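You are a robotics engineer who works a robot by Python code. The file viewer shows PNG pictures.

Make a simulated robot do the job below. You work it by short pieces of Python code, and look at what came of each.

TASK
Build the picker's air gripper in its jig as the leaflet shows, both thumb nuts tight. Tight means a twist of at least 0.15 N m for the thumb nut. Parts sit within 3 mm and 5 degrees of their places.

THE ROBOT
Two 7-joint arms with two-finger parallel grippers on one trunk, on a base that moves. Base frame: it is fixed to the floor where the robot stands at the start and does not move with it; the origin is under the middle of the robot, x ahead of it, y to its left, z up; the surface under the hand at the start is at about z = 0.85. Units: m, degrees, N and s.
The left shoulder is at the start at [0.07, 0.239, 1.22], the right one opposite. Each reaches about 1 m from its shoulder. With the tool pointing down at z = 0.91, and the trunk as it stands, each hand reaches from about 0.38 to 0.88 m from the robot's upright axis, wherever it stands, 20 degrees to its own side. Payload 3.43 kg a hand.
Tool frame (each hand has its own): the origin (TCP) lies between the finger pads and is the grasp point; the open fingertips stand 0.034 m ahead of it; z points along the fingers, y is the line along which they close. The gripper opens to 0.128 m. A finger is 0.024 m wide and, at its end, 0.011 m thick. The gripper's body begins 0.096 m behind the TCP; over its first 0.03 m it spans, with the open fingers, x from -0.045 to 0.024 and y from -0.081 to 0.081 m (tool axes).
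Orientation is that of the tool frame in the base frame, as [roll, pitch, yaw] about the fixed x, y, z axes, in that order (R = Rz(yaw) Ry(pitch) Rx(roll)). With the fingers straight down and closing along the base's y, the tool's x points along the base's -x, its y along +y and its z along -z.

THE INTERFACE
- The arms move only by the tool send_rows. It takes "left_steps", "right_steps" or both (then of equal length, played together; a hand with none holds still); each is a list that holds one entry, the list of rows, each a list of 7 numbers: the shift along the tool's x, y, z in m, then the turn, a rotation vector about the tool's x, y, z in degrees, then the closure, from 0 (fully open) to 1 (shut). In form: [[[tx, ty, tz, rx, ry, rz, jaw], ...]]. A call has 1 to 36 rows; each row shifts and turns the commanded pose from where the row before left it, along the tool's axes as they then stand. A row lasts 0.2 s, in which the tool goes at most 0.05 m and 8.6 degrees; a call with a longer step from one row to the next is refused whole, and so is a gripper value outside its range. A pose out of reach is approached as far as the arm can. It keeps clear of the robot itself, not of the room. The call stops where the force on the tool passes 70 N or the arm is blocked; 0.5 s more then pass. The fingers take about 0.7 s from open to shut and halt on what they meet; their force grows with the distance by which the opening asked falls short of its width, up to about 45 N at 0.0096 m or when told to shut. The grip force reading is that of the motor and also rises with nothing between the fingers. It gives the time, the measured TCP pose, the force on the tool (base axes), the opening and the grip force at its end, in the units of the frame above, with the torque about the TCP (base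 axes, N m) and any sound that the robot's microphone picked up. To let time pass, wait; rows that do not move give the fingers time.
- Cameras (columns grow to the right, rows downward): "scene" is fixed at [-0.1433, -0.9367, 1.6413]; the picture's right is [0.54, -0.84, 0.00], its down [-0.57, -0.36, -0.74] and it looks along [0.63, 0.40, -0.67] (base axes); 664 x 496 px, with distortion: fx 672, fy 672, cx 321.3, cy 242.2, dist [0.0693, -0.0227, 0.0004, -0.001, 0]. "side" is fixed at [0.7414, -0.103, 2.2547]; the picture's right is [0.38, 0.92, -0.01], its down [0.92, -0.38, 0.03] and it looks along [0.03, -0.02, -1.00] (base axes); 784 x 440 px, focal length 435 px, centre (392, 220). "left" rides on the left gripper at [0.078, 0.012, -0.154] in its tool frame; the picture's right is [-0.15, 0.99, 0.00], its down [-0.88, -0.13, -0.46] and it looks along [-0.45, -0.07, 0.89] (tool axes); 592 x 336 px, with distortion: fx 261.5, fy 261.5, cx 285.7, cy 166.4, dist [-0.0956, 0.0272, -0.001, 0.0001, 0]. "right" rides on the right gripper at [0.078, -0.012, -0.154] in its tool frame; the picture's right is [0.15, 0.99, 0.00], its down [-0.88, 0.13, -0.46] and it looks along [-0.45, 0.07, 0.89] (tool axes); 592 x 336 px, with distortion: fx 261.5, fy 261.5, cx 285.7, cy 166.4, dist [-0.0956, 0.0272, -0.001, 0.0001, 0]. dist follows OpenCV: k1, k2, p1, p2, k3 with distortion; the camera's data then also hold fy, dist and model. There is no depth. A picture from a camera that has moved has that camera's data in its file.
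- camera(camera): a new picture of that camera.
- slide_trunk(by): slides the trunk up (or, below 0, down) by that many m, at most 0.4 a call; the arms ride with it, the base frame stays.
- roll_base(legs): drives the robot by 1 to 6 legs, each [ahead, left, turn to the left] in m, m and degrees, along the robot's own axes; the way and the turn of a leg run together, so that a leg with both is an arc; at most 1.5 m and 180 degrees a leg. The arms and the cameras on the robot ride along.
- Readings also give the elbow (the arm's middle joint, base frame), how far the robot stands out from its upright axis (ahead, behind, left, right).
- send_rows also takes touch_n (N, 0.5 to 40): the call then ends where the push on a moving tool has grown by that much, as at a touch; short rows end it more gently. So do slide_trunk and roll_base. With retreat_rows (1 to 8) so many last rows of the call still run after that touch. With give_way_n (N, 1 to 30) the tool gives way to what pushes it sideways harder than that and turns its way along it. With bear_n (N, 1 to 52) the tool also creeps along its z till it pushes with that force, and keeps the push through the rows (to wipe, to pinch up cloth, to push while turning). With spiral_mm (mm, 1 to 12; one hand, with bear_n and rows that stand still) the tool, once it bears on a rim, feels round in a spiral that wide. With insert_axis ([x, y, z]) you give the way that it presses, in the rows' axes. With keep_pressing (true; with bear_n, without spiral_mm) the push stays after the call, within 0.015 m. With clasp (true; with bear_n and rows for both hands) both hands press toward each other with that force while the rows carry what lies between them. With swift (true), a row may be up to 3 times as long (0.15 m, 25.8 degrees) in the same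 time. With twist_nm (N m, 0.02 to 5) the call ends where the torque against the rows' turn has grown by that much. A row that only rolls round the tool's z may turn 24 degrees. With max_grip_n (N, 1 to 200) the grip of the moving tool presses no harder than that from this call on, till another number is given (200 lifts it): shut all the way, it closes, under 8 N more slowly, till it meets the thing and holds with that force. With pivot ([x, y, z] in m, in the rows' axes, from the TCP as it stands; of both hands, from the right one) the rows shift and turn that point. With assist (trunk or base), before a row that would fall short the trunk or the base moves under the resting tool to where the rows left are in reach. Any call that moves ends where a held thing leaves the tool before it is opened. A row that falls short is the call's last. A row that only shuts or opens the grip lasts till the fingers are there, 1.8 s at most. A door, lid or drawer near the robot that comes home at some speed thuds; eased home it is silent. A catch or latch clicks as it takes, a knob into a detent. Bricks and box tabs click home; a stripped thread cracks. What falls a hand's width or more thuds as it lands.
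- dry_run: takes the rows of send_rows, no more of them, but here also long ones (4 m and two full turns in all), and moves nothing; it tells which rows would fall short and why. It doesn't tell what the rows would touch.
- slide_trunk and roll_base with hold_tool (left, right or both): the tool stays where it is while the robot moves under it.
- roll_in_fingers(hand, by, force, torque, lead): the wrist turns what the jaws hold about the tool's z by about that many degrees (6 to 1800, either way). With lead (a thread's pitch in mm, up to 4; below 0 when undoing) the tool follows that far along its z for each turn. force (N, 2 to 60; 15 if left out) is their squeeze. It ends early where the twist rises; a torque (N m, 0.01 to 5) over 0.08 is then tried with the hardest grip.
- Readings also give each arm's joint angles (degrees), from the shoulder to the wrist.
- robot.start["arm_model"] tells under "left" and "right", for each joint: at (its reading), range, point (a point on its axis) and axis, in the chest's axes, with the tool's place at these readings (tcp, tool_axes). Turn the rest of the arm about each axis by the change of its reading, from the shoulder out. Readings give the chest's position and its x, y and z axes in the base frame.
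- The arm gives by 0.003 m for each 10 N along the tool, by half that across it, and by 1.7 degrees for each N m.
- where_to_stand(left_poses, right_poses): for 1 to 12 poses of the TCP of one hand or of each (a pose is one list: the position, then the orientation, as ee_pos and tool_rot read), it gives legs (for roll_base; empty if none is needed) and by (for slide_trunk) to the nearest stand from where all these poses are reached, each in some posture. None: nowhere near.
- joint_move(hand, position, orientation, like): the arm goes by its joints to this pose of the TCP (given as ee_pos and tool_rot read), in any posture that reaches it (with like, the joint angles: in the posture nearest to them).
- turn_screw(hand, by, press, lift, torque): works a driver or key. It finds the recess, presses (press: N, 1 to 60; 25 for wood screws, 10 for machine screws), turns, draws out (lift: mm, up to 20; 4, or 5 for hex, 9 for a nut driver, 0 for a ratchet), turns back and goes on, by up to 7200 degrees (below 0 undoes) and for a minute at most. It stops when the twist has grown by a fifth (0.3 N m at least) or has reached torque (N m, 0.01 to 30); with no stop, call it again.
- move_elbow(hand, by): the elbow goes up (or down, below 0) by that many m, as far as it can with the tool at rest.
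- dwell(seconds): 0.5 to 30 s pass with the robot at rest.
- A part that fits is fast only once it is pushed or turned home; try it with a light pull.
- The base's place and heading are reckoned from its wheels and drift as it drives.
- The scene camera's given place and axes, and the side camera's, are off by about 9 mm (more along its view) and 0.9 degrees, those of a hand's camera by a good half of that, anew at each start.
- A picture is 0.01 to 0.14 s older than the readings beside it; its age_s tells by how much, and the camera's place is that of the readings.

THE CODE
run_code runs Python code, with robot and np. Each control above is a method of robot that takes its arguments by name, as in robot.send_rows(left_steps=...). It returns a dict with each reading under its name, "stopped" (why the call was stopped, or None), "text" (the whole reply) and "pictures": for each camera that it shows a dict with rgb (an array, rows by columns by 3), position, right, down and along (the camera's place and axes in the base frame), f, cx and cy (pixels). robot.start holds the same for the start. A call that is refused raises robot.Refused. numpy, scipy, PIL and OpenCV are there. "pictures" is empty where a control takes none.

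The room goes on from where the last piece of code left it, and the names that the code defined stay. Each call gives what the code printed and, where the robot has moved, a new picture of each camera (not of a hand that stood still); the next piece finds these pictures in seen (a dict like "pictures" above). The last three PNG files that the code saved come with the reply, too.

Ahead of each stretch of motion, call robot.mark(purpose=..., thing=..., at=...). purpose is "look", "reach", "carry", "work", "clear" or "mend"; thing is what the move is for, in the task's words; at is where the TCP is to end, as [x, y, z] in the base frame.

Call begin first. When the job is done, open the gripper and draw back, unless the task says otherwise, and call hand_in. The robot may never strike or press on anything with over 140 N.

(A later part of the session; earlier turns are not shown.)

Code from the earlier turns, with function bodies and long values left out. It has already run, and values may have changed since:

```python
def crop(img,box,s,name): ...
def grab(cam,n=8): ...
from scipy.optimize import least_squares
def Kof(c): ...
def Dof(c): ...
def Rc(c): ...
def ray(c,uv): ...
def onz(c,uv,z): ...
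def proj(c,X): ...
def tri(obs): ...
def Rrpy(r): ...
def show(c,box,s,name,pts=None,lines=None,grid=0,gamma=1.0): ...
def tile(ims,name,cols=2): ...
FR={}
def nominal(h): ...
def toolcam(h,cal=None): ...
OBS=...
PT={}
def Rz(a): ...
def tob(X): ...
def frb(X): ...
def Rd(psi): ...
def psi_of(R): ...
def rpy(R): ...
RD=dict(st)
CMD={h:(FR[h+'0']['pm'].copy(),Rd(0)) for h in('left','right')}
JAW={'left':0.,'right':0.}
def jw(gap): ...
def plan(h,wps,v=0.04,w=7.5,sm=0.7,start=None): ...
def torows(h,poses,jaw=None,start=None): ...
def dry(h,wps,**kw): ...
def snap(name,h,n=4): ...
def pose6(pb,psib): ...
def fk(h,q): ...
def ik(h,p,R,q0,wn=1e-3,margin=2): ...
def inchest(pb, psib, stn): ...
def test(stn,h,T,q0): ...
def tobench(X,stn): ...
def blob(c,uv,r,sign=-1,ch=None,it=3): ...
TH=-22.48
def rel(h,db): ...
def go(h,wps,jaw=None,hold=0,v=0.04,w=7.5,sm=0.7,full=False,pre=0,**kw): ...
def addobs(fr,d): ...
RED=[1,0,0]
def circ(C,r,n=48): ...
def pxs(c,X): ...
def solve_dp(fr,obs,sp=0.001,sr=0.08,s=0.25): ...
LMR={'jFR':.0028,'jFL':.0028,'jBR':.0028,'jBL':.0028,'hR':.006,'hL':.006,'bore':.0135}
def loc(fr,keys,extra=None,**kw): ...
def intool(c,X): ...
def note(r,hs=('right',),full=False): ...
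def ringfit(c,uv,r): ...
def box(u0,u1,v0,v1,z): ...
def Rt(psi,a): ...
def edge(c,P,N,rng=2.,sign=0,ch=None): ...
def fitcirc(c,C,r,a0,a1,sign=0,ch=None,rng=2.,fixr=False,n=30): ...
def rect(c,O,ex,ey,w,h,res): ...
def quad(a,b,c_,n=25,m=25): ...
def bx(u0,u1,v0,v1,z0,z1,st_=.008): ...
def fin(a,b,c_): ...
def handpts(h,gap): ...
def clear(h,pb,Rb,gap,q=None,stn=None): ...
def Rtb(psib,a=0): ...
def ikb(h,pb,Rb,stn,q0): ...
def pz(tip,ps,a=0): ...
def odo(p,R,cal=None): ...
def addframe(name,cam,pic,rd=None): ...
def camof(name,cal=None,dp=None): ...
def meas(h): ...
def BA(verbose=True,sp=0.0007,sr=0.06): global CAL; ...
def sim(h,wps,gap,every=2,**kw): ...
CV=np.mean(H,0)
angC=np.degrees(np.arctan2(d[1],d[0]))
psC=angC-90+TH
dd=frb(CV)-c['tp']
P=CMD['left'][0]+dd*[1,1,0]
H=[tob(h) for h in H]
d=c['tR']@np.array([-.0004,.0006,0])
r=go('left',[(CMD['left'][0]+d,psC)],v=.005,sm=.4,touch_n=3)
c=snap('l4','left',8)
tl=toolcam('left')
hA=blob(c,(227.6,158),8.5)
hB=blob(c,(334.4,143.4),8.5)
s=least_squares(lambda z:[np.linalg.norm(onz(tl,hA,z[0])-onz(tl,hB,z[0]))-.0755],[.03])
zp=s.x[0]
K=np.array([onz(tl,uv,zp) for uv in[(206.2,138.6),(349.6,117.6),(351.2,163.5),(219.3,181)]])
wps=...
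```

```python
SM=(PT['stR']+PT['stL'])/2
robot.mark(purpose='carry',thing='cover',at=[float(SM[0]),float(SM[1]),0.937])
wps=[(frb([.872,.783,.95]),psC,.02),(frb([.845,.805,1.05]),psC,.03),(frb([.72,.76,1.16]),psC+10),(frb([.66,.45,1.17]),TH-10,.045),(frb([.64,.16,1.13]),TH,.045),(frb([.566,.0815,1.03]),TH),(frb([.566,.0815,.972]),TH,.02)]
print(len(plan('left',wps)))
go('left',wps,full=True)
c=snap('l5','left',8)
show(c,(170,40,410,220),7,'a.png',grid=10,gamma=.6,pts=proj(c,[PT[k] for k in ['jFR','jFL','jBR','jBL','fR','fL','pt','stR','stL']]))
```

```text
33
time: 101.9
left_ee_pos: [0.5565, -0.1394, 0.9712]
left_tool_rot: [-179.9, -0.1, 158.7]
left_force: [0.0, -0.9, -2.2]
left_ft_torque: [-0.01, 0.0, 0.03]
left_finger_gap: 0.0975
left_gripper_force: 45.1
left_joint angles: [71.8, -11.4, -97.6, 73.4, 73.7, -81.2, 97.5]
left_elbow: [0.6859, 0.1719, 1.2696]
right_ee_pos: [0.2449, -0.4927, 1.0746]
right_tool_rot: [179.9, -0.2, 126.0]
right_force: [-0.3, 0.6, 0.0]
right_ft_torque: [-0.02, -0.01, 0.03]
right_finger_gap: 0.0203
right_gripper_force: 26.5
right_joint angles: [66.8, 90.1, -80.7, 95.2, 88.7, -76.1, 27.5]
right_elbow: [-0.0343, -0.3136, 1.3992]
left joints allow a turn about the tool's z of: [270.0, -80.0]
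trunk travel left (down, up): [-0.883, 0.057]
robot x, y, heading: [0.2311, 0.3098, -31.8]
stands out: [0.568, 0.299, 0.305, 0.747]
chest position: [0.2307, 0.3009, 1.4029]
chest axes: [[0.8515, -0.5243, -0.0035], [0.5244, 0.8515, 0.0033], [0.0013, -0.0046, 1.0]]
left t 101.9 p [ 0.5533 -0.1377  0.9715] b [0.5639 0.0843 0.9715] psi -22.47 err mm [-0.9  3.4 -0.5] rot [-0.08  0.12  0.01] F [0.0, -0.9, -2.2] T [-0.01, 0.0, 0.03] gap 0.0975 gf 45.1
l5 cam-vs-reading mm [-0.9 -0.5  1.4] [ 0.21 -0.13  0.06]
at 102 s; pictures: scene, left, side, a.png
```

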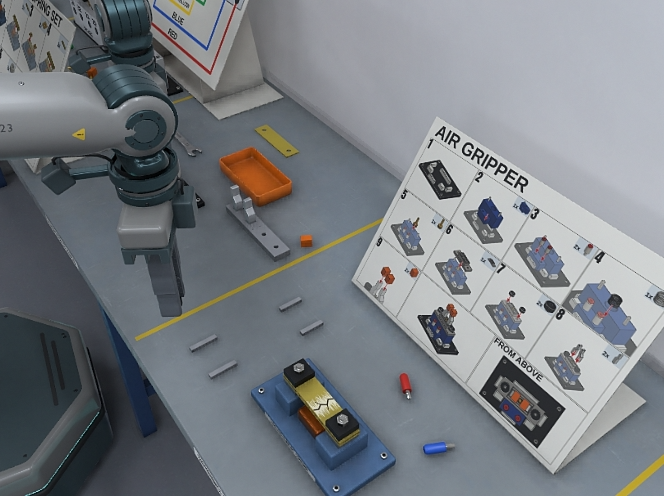

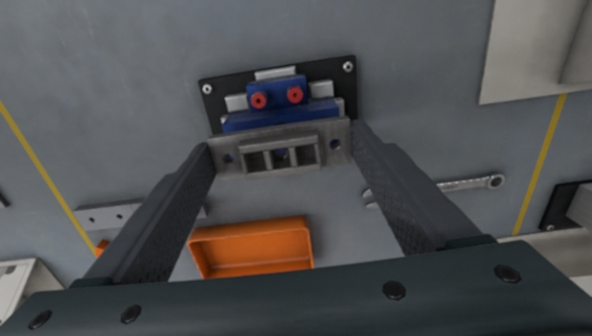

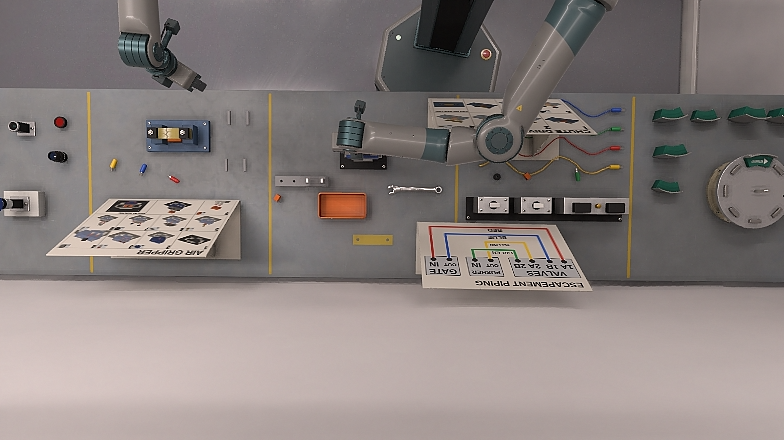

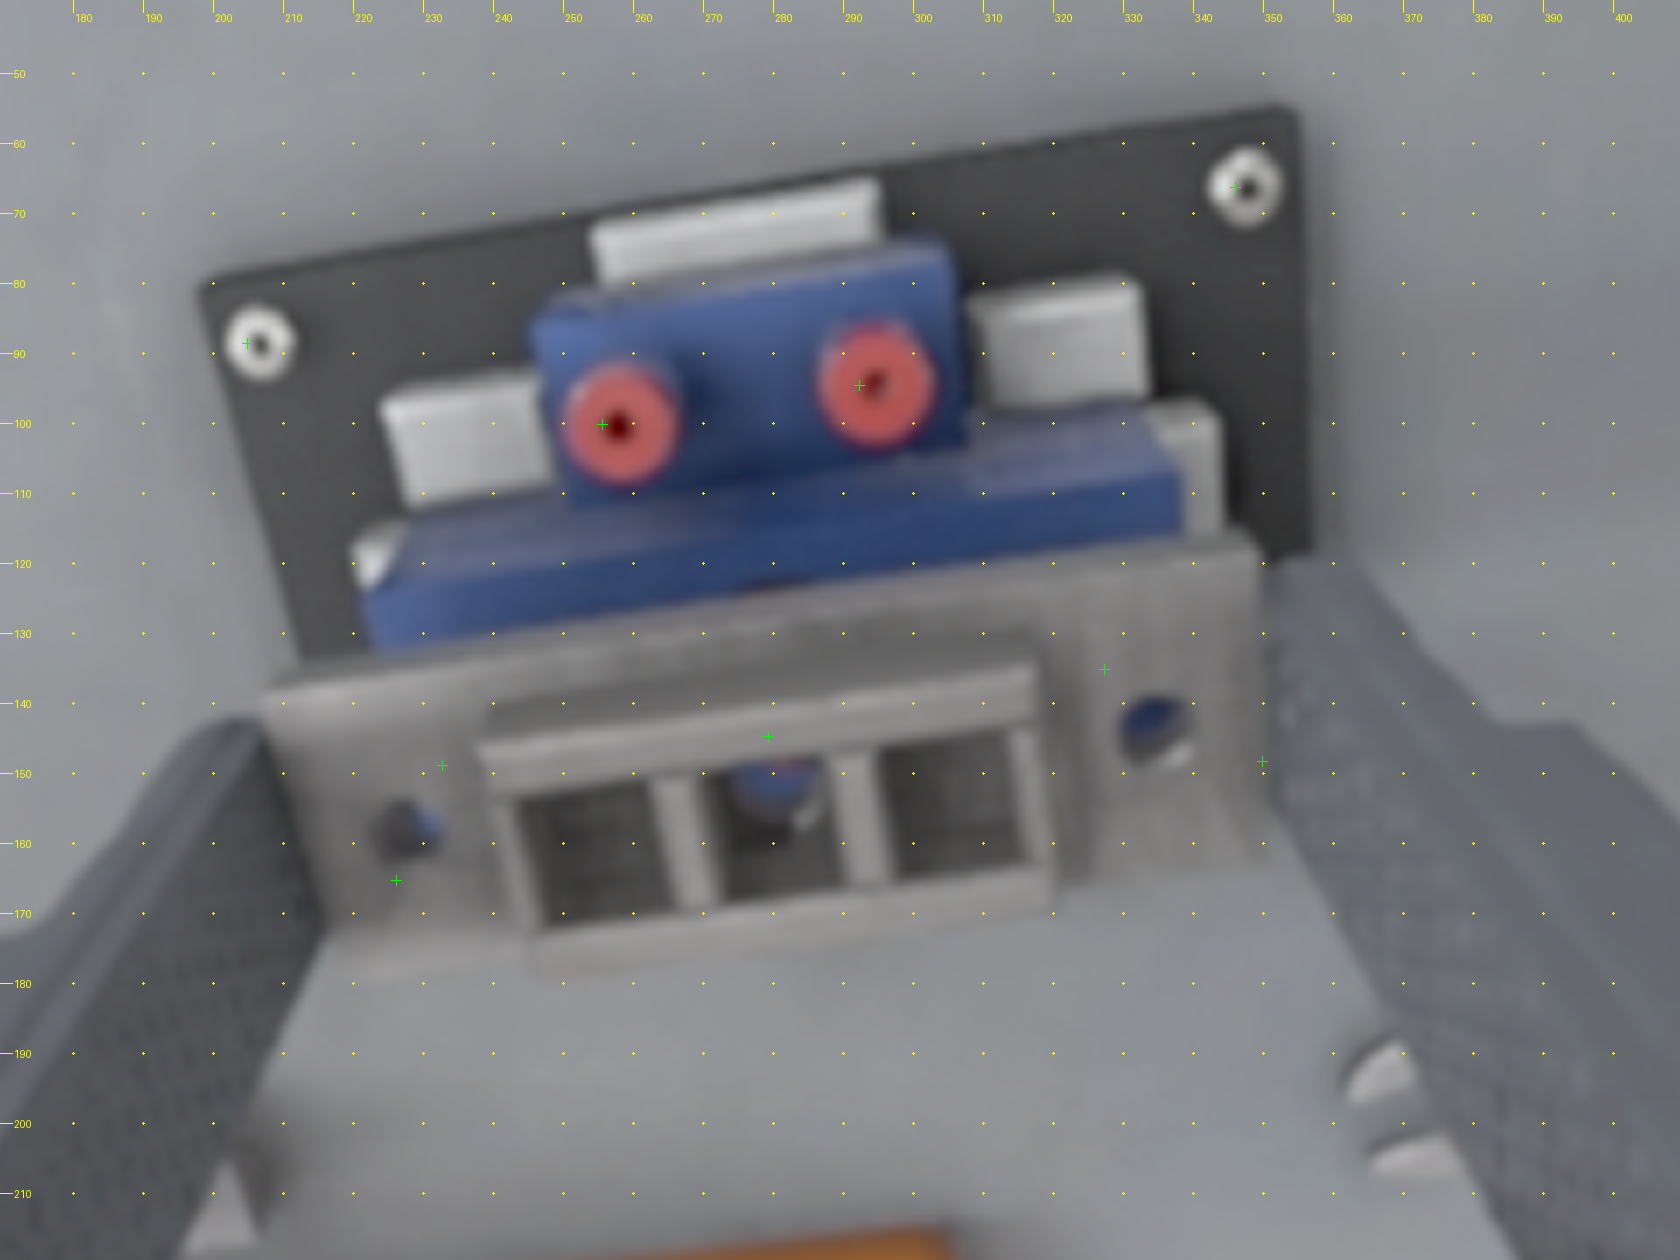

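```python
addobs('l5',{'jFR':(206.9,88.7,3),'jFL':(347.8,66.5,3),'fR':(258,100.5,4.5,-1,RED),'fL':(294.5,94.3,4.5,-1,RED),'ring':(496.5,181.5,7),'cFL':(338.2,106.3),'chuteBR':(478.3,104.6)})
show(c,(465,90,520,200),8,'a.png',grid=5,pts=[OBS['ring']['l5'],OBS['chuteBR']['l5']])
BA()
for k in ['jFR','jFL','bore','stR','stL','pt','fR','fL']: print(k,tob(PT[k]))
tl=toolcam('left');tc=toolcam('right')
zp=least_squares(lambda z:[np.linalg.norm(onz(tl,hA,z[0])-onz(tl,hB,z[0]))-.0755],[.03]).x[0];print(zp);zp=(zp+.029)/2
cA,cB=onz(tl,hA,zp),onz(tl,hB,zp);print(cA,cB)
def coverneed(c):
    a=c['tp']+c['tR']@cA;b=c['tp']+c['tR']@cB;S=PT['stL']-PT['stR'];e=b-a
    tgt=((PT['stL']+PT['stR'])/2+PT['bore'])/2
    return tob(tgt-(a+b)/2),np.degrees(np.arctan2(S[1],S[0])-np.arctan2(e[1],e[0]))
c=camof('l5');print(tob(c['tp']),coverneed(c))
```

```text
l5 {'jFR': ((206.75, 88.92), [1.8, 0.3]), 'jFL': ((347.96, 66.71), [1.8, 0.3]), 'fR': ((257.9, 100.52), [2.3, 0.2]), 'fL': ((294.6, 94.57), [2.3, -0.0]), 'ring': ((495.63, 181.56), [0.8, -0.5]), 'cFL': ((338.2, 106.3), [1.8, -0.0]), 'chuteBR': ((478.3, 104.6), [0.6, 0.3])}
scene [-0.8 -0.6  6.5] [ 0.06  0.07 -0.32]
side [-7.  -5.2 -6.5] [ 0.07 -0.68  0.5 ]
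left [-5.8  2.3 16.5] [-0.18 -0.48  0.18]
right [ 0.3  4.5 -2.6] [ 0.54  0.24 -0.14]
odo [6.2 7.3 0.3] [-0.03 -0.01 -1.23]
{'l1': [-0.2, 0.3, -0.2], 'l2': [0.4, -0.2, 0.1], 'l5': [-0.6, -0.6, 0.1], 'r35': [0.5, 0.5, 0.1]}
{'right0': {'chuteBR': [-0.7, 0.1]}, 'side0': {'escLo': [0.7, 0.1]}, 'r35': {'jaw1': [0.5, -0.4]}, 'l1': {'escLo': [-0.1, 0.7]}, 'fingright': [[0.4, 0.1], [0.1, 0.5], [0.0, -0.3], [-0.6, 0.5]], 'fingleft': [[0.1, -0.2], [0.4, 0.3], [-0.2, -0.7], [-0.1, 0.6]]} cost 81.11341979527873
jFR [0.5265 0.0172 0.862 ]
jFL [0.5267 0.149  0.8621]
bore [0.5673 0.0824 0.9012]
stR [0.5679 0.0447 0.9187]
stL [0.568  0.1203 0.9181]
pt [0.5682 0.0824 0.9233]
fR [0.5369 0.0676 0.8994]
fL [0.5368 0.0975 0.8994]
0.028541021924525574
[-0.001  -0.0379  0.0288] [-0.0013  0.0377  0.0288]
[0.563  0.0822 0.9726] (array([ 0.0035,  0.0003, -0.034 ]), np.float64(0.1931363338897289))
at 102 s; pictures: a.png
```

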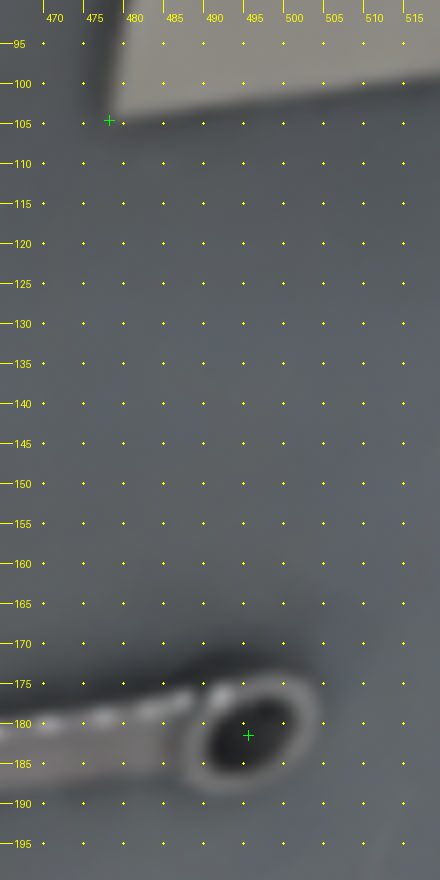

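```python
LMR.update({'fR':.0036,'fL':.0036})
def loc(fr,keys,extra=None,**kw):
    c=camof(fr);obs=dict(extra or {})
    for k in keys:
        uv=proj(c,PT[k])[0];s=pxs(c,PT[k])
        if k[0]=='j': uv=blob(c,uv,.0062*s,1,it=2);obs[k]=blob(c,uv,LMR[k]*s,it=4)
        elif k[0]=='f': uv=blob(c,uv,.0085*s,1,[1,-.3,-.7],it=2);obs[k]=blob(c,uv,LMR[k]*s,-1,RED,it=4)
        else: obs[k]=blob(c,uv,LMR[k]*s,it=4)
    FR[fr]['obs']=obs
    return solve_dp(fr,obs,**kw)
psL=TH+.17
go('left',[(rel('left',[.0035,.0003,-.0105]),psL)],v=.005,sm=.4)
c=snap('l6','left',8);c=loc('l6',['jFR','jFL','fR','fL']);d,a=coverneed(c);print(d*1e3,a)
show(c,(190,90,370,190),9,'a.png',grid=10,gamma=.6,pts=proj(c,[PT[k] for k in ['pt','stR','stL']]))
```

```text
left t 102.9 p [ 0.5569 -0.1394  0.9621] b [0.5679 0.0841 0.9621] psi -22.53 err mm [-0.6  2.8  0.6] rot [-0.08  0.12 -0.22] F [-0.9, -0.4, -2.6] T [-0.02, 0.03, -0.03] gap 0.0975 gf 44.8
l6 cam-vs-reading mm [-0.4 -0.5  2.5] [ 0.16 -0.06  0.05]
l6 dp [-1.14 -1.15  0.29] [0.   0.02 0.  ] res {'jFR': [-0.01, 0.07], 'jFL': [-0.01, 0.06], 'fR': [0.08, -0.05], 'fL': [-0.0, -0.06]}
  tcp b [0.5671 0.0823 0.9636] minus CMD [-2.4  0.5  2.1] psi -22.50
[ -0.5859   0.2417 -24.9918] 0.19482688037308266
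at 103 s; pictures: scene, left, side, a.png
```

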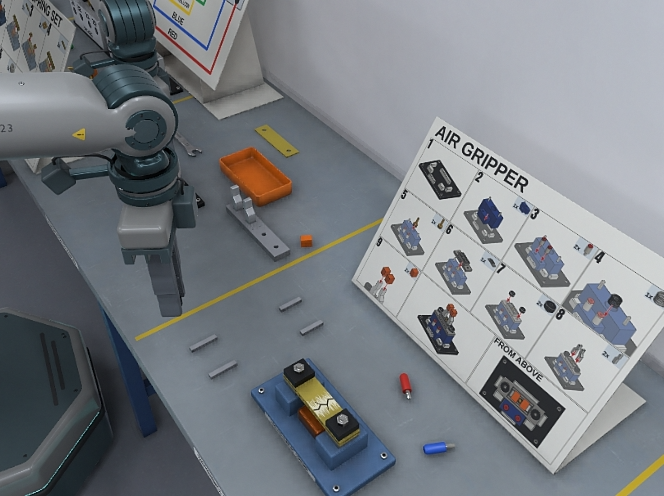

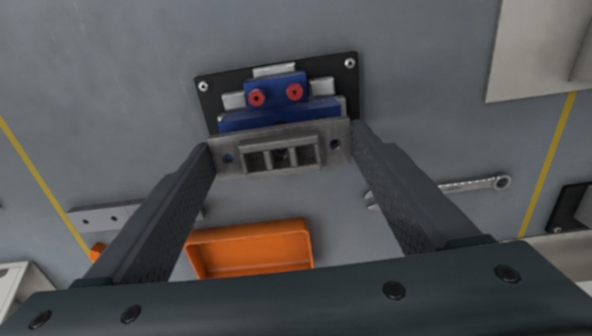

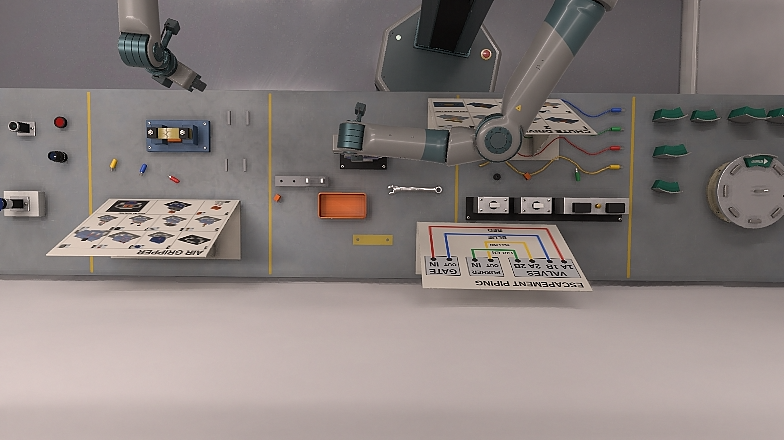

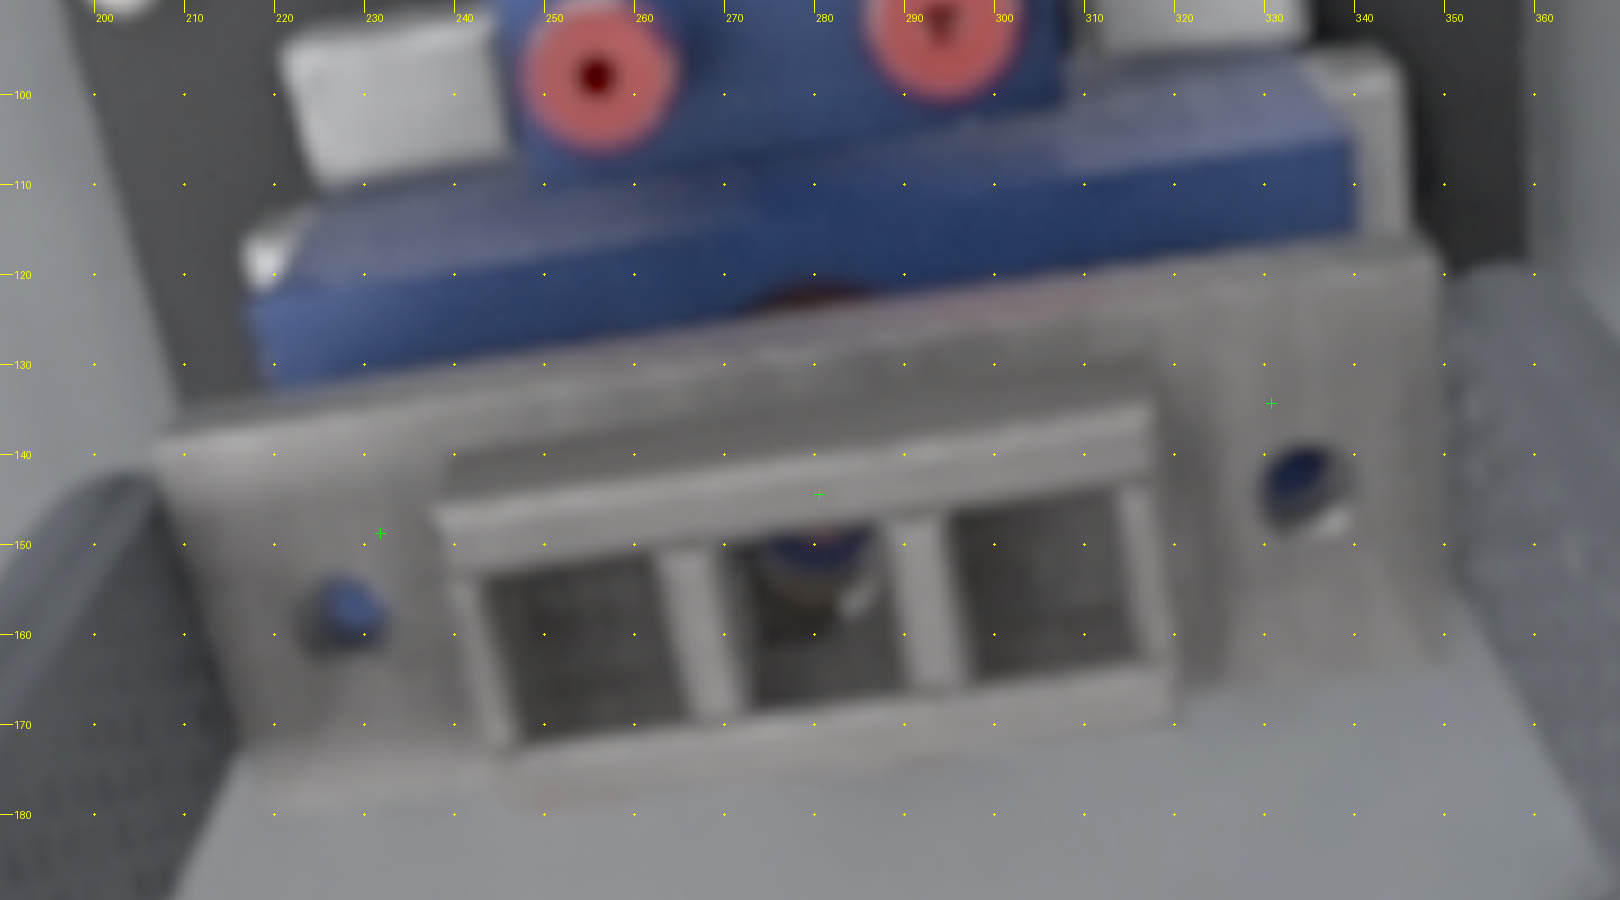

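```python
r=go('left',[(rel('left',[-.0005,.0002,-.002]),psL),(rel('left',[-.0005,.0002,-.031]),psL)],v=.0035,sm=.3,touch_n=5)
c=snap('l7','left',8);c=loc('l7',['jFR','jFL','fR','fL']);d,a=coverneed(c);print(d*1e3,a)
show(c,(180,70,380,200),8,'a.png',grid=10,gamma=.6,pts=proj(c,[PT[k] for k in ['pt','stR','stL']]))
```

```text
STOPPED: stopped in row 10 (left hand): the force on the tool changed by as much as was asked; the commanded pose now lies on the row's line, as far along as the tool got
left t 105.3 p [ 0.5572 -0.1386  0.9395] b [0.5679 0.085  0.9395] psi -22.53 err mm [0.1 3.2 9. ] rot [-0.08  0.12 -0.22] F [-0.4, 0.5, -2.3] T [0.05, 0.03, 0.04] gap 0.0975 gf 45.4
l7 cam-vs-reading mm [-1.7 -0.6  0.6] [ 0.15 -0.03  0.13]
l7 dp [-0.98 -1.59 -0.69] [ 0.01 -0.    0.  ] res {'jFR': [-0.13, 0.06], 'jFL': [0.02, 0.01], 'fR': [0.11, -0.07], 'fL': [0.05, 0.02]}
  tcp b [0.5669 0.0826 0.9391] minus CMD [-2.1  0.6 -0.4] psi -22.46
[-0.356   0.0266 -0.4973] 0.15290497863645752
at 105 s; pictures: scene, left, side, a.png
```

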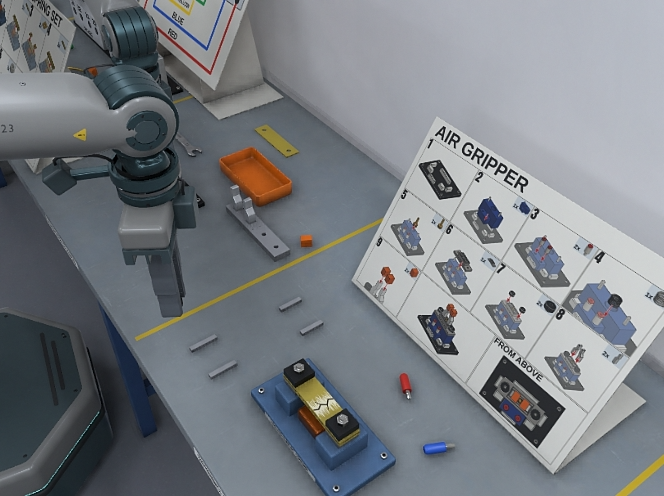

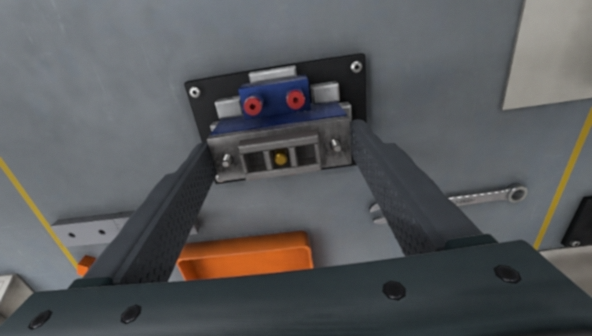

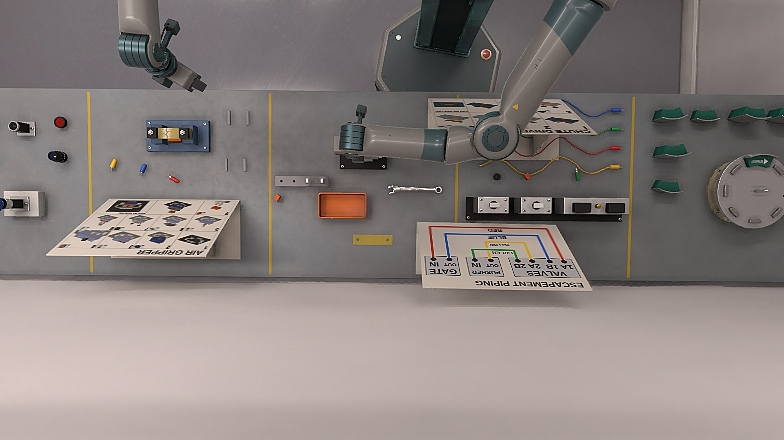

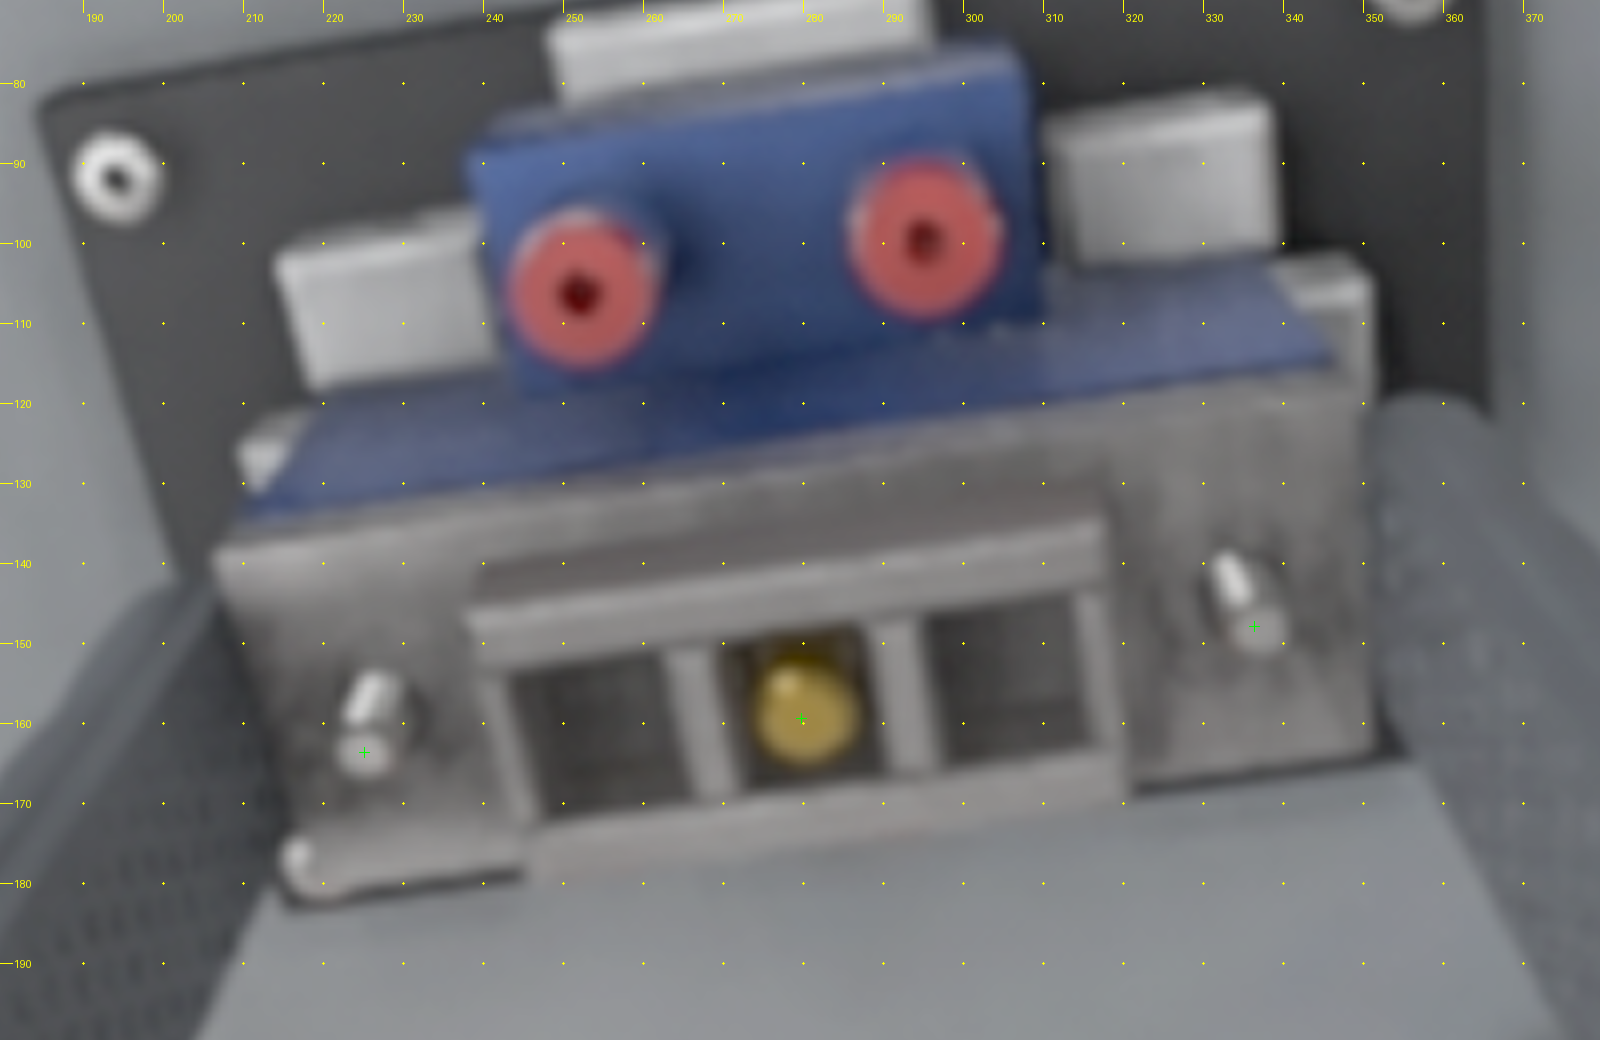

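```python
robot.mark(purpose='clear',thing='cover',at=rel('left',[0,0,.06]).tolist())
go('left',[(rel('left',[0,0,-.0018]),psL)],sm=0,hold=3,jaw=[(2,jw(0.114))])
c=snap('l8','left',8);c=loc('l8',['jFR','jFL','fR','fL'])
show(c,(180,70,380,200),8,'a.png',grid=10,gamma=.6,pts=proj(c,[PT[k] for k in ['pt','stR','stL']]))
N2=tob(PT['nut2']);print(N2)
wL=[(rel('left',[0,0,.05]),psL,.025),(frb([.62,.17,1.05]),TH-40),(frb([.652,.30,1.06]),TH-90),(frb([.648,N2[1],1.03]),TH-90),(frb([N2[0]+.002,N2[1],.925]),TH-90,.025)]
sim('left',wL,.036)
```

```text
left t 106.5 p [ 0.556  -0.1403  0.9378] b [0.5674 0.083  0.9378] psi -22.53 err mm [-1.1  1.5  0.1] rot [ 0.01  0.08 -0.22] F [0.7, -0.1, -0.3] T [0.0, 0.01, 0.01] gap 0.1145 gf 0.1
l8 cam-vs-reading mm [0.3 1.7 1.9] [0.28 0.07 0.04]
l8 dp [-0.14 -0.89 -0.88] [-0.01 -0.01 -0.  ] res {'jFR': [-0.06, -0.02], 'jFL': [0.05, -0.04], 'fR': [0.0, 0.07], 'fL': [0.04, -0.02]}
  tcp b [0.5674 0.0829 0.9378] minus CMD [-1.6  0.9  0.2] psi -22.50
[0.6381 0.509  0.8608]
0 [0.569 0.082 0.945] e0  | arm chute 61 q [ 70. -13. -99.  68.  73. -79.  95.] elbow [0.56 0.41 1.26]
2 [0.572 0.087 0.984] e0  | arm chute 90 q [ 73. -11. -97.  72.  75. -81.  94.] elbow [0.58 0.42 1.28]
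4 [0.588 0.114 1.01 ] e0  | arm chute 114 q [ 76.  -7. -97.  78.  77. -82.  82.] elbow [0.59 0.45 1.3 ]
6 [0.606 0.146 1.033] e0 chute 82 | arm  q [ 79.  -2. -96.  82.  80. -83.  67.] elbow [0.61 0.48 1.32]
8 [0.622 0.18  1.05 ] e0 chute 75 | arm  q [ 81.   3. -96.  87.  81. -83.  52.] elbow [0.62 0.52 1.33]
10 [0.632 0.218 1.054] e0 chute 81 | arm  q [ 82.   8. -97.  91.  82. -82.  37.] elbow [0.63 0.55 1.34]
12 [0.641 0.256 1.057] e0 chute 57 | arm  q [ 83.  13. -98.  96.  82. -82.  21.] elbow [0.63 0.59 1.35]
14 [0.65  0.297 1.058] e0 chute 60 | arm  q [ 84.  18. -99.  99.  82. -81.   6.] elbow [0.63 0.63 1.35]
16 [0.651 0.365 1.051] e0 chute 56 valve 80 | arm  q [  83.   27. -100.  106.   81.  -79.    1.] elbow [0.62 0.7  1.35]
18 [0.649 0.442 1.04 ] e0 chute 48 valve 55 | arm  q [  83.   37. -102.  112.   79.  -78.   -3.] elbow [0.6  0.77 1.35]
20 [0.647 0.502 1.02 ] e0 chute 39 valve 39 | arm  q [  82.   45. -103.  115.   76.  -75.   -7.] elbow [0.58 0.82 1.35]
22 [0.644 0.509 0.975] e0 chute 35 valve 27 | arm chute 97 q [  77.   44. -105.  112.   72.  -72.   -8.] elbow [0.57 0.82 1.32]
24 [0.641 0.509 0.933] e0 chute 44 valve 23 | arm chute 68 q [  74.   43. -106.  109.   69.  -69.   -8.] elbow [0.57 0.81 1.3 ]
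25 [0.64  0.509 0.925] e0 chute 48 valve 24 | arm chute 63 q [  73.   43. -107.  109.   68.  -68.   -8.] elbow [0.57 0.81 1.3 ]
at 106 s; pictures: scene, left, side, a.png
```

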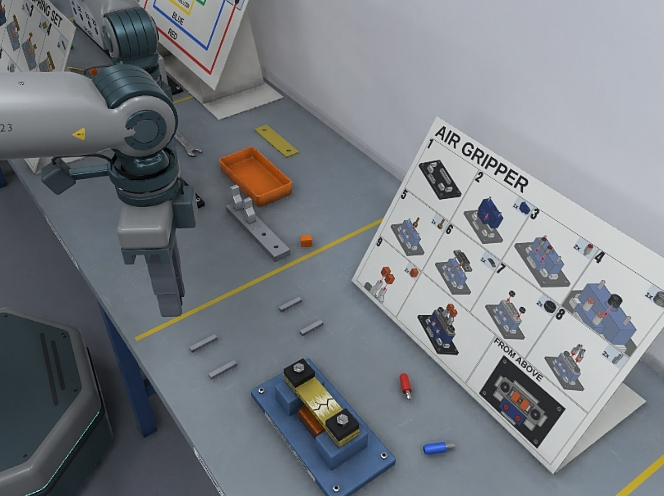

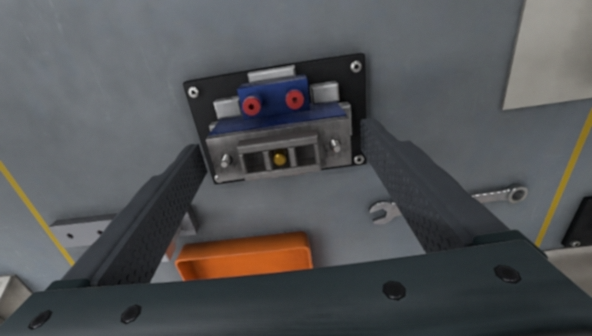

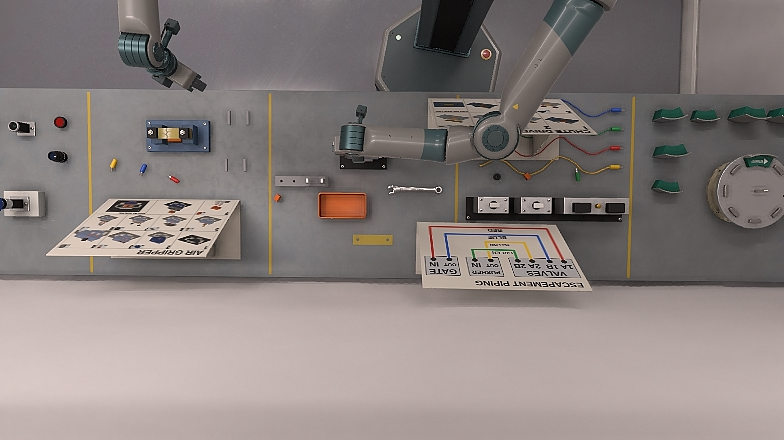

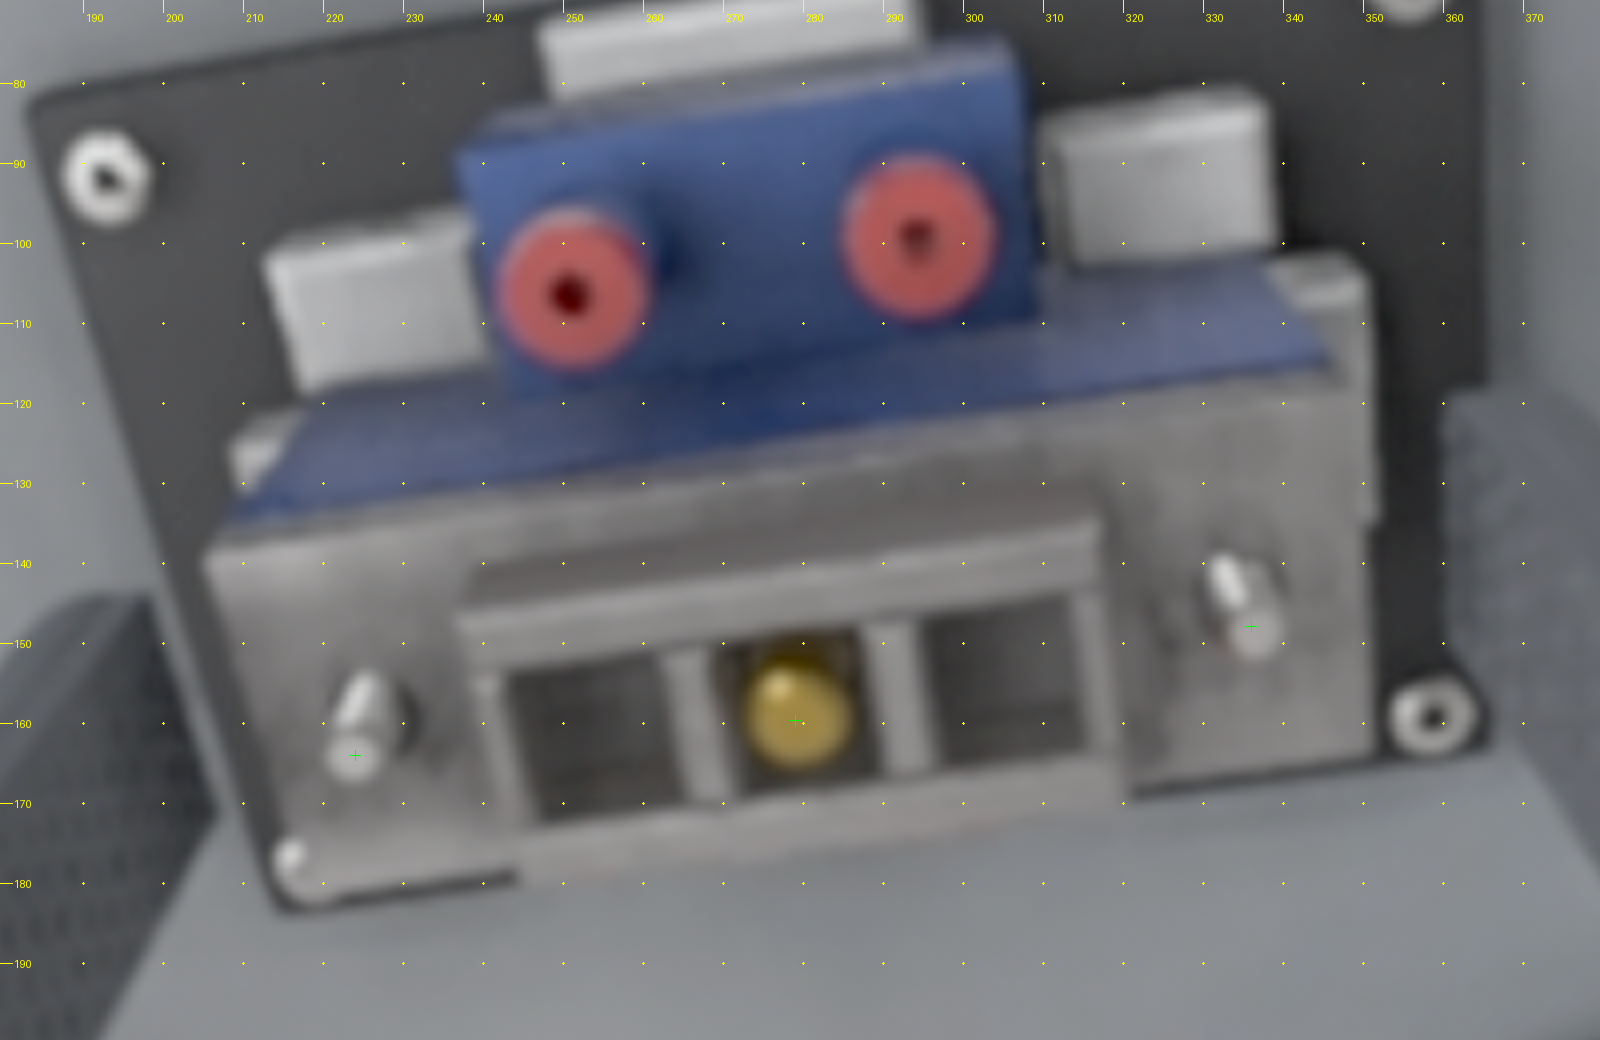

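```python
def go2(PL,PR,jl=None,jr=None,**kw):
    n=max(len(PL),len(PR));PL=PL+[PL[-1]]*(n-len(PL));PR=PR+[PR[-1]]*(n-len(PR))
    rl,rr=torows('left',PL,jl),torows('right',PR,jr)
    for i in range(0,n,36):
        r=robot.send_rows(left_steps=[rl[i:i+36]],right_steps=[rr[i:i+36]],**kw)
        if r.get('stopped'): break
    JAW['left'],JAW['right']=rl[-1][6],rr[-1][6];CMD['left'],CMD['right']=PL[-1],PR[-1];note(r,('left','right'));return r
c=camof('r35');CMD['right']=(c['tp'].copy(),c['tR'].copy())
SR=PT['stR'];hov=np.array([SR[0],SR[1],0.968])+frb([-.001,0,0])
PR=[CMD['right']]*9+plan('right',[(hov+frb([-.01,-.04,.04]),TH),(hov+[0,0,.02],TH,.025),(hov,TH,.01)])
PL=plan('left',wL)
print(len(PL),len(PR),min(np.linalg.norm(a[0]-b[0]) for a,b in zip(PL,PR)))
robot.mark(purpose='carry',thing='thumb nut',at=[float(hov[0]),float(hov[1]),0.957])
go2(PL,PR,jl=[(4,jw(0.038))])
print(RD['left_elbow'],tob(odo(np.array(RD['left_elbow']),np.eye(3))[0]))
cl=snap('l9','left',8);c=snap('r36','right');c=loc('r36',['jFR','jFL','fL'])
show(c,(200,60,400,200),8,'a.png',grid=10,gamma=.6,pts=proj(c,[PT[k] for k in ['pt','stR','stL','jFR','jFL','fR','fL']]))
show(cl,(200,0,400,180),7,'b.png',grid=10,gamma=.6,pts=proj(cl,[PT[k] for k in ['nut2','pad2']]))
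```

```text
26 25 0.4707913652169528
left t 113.1 p [0.7871 0.2278 0.9249] b [0.6402 0.5114 0.9249] psi -112.53 err mm [ 1.   2.2 -0.1] rot [-0.16 -0.07 -0.05] F [0.8, 0.8, 0.4] T [-0.01, 0.01, 0.01] gap 0.038 gf 0.0
right t 113.1 p [ 0.5401 -0.1726  0.9681] b [0.565  0.047  0.9681] psi -22.43 err mm [-0.9  2.8  0.1] rot [-0.08  0.12  0.05] F [-0.4, -0.1, -0.7] T [-0.01, 0.02, 0.0] gap 0.0203 gf 26.7
[0.8228, 0.5404, 1.2982] [0.5654 0.8136 1.2985]
l9 cam-vs-reading mm [-1.9 -0.9  0.8] [-0.05 -0.03 -0.09]
r36 cam-vs-reading mm [ 0.1 -2.8 -0.3] [-0.01 -0.05  0.02]
r36 dp [ 0.31 -0.86 -0.4 ] [-0.02 -0.01  0.01] res {'jFR': [0.02, -0.11], 'jFL': [0.08, -0.01], 'fL': [-0.05, 0.1]}
  tcp b [0.5662 0.045  0.9675] minus CMD [-0.8  0.3 -0.5] psi -22.40
at 113 s; pictures: scene, right, left, side, a.png, b.png
```

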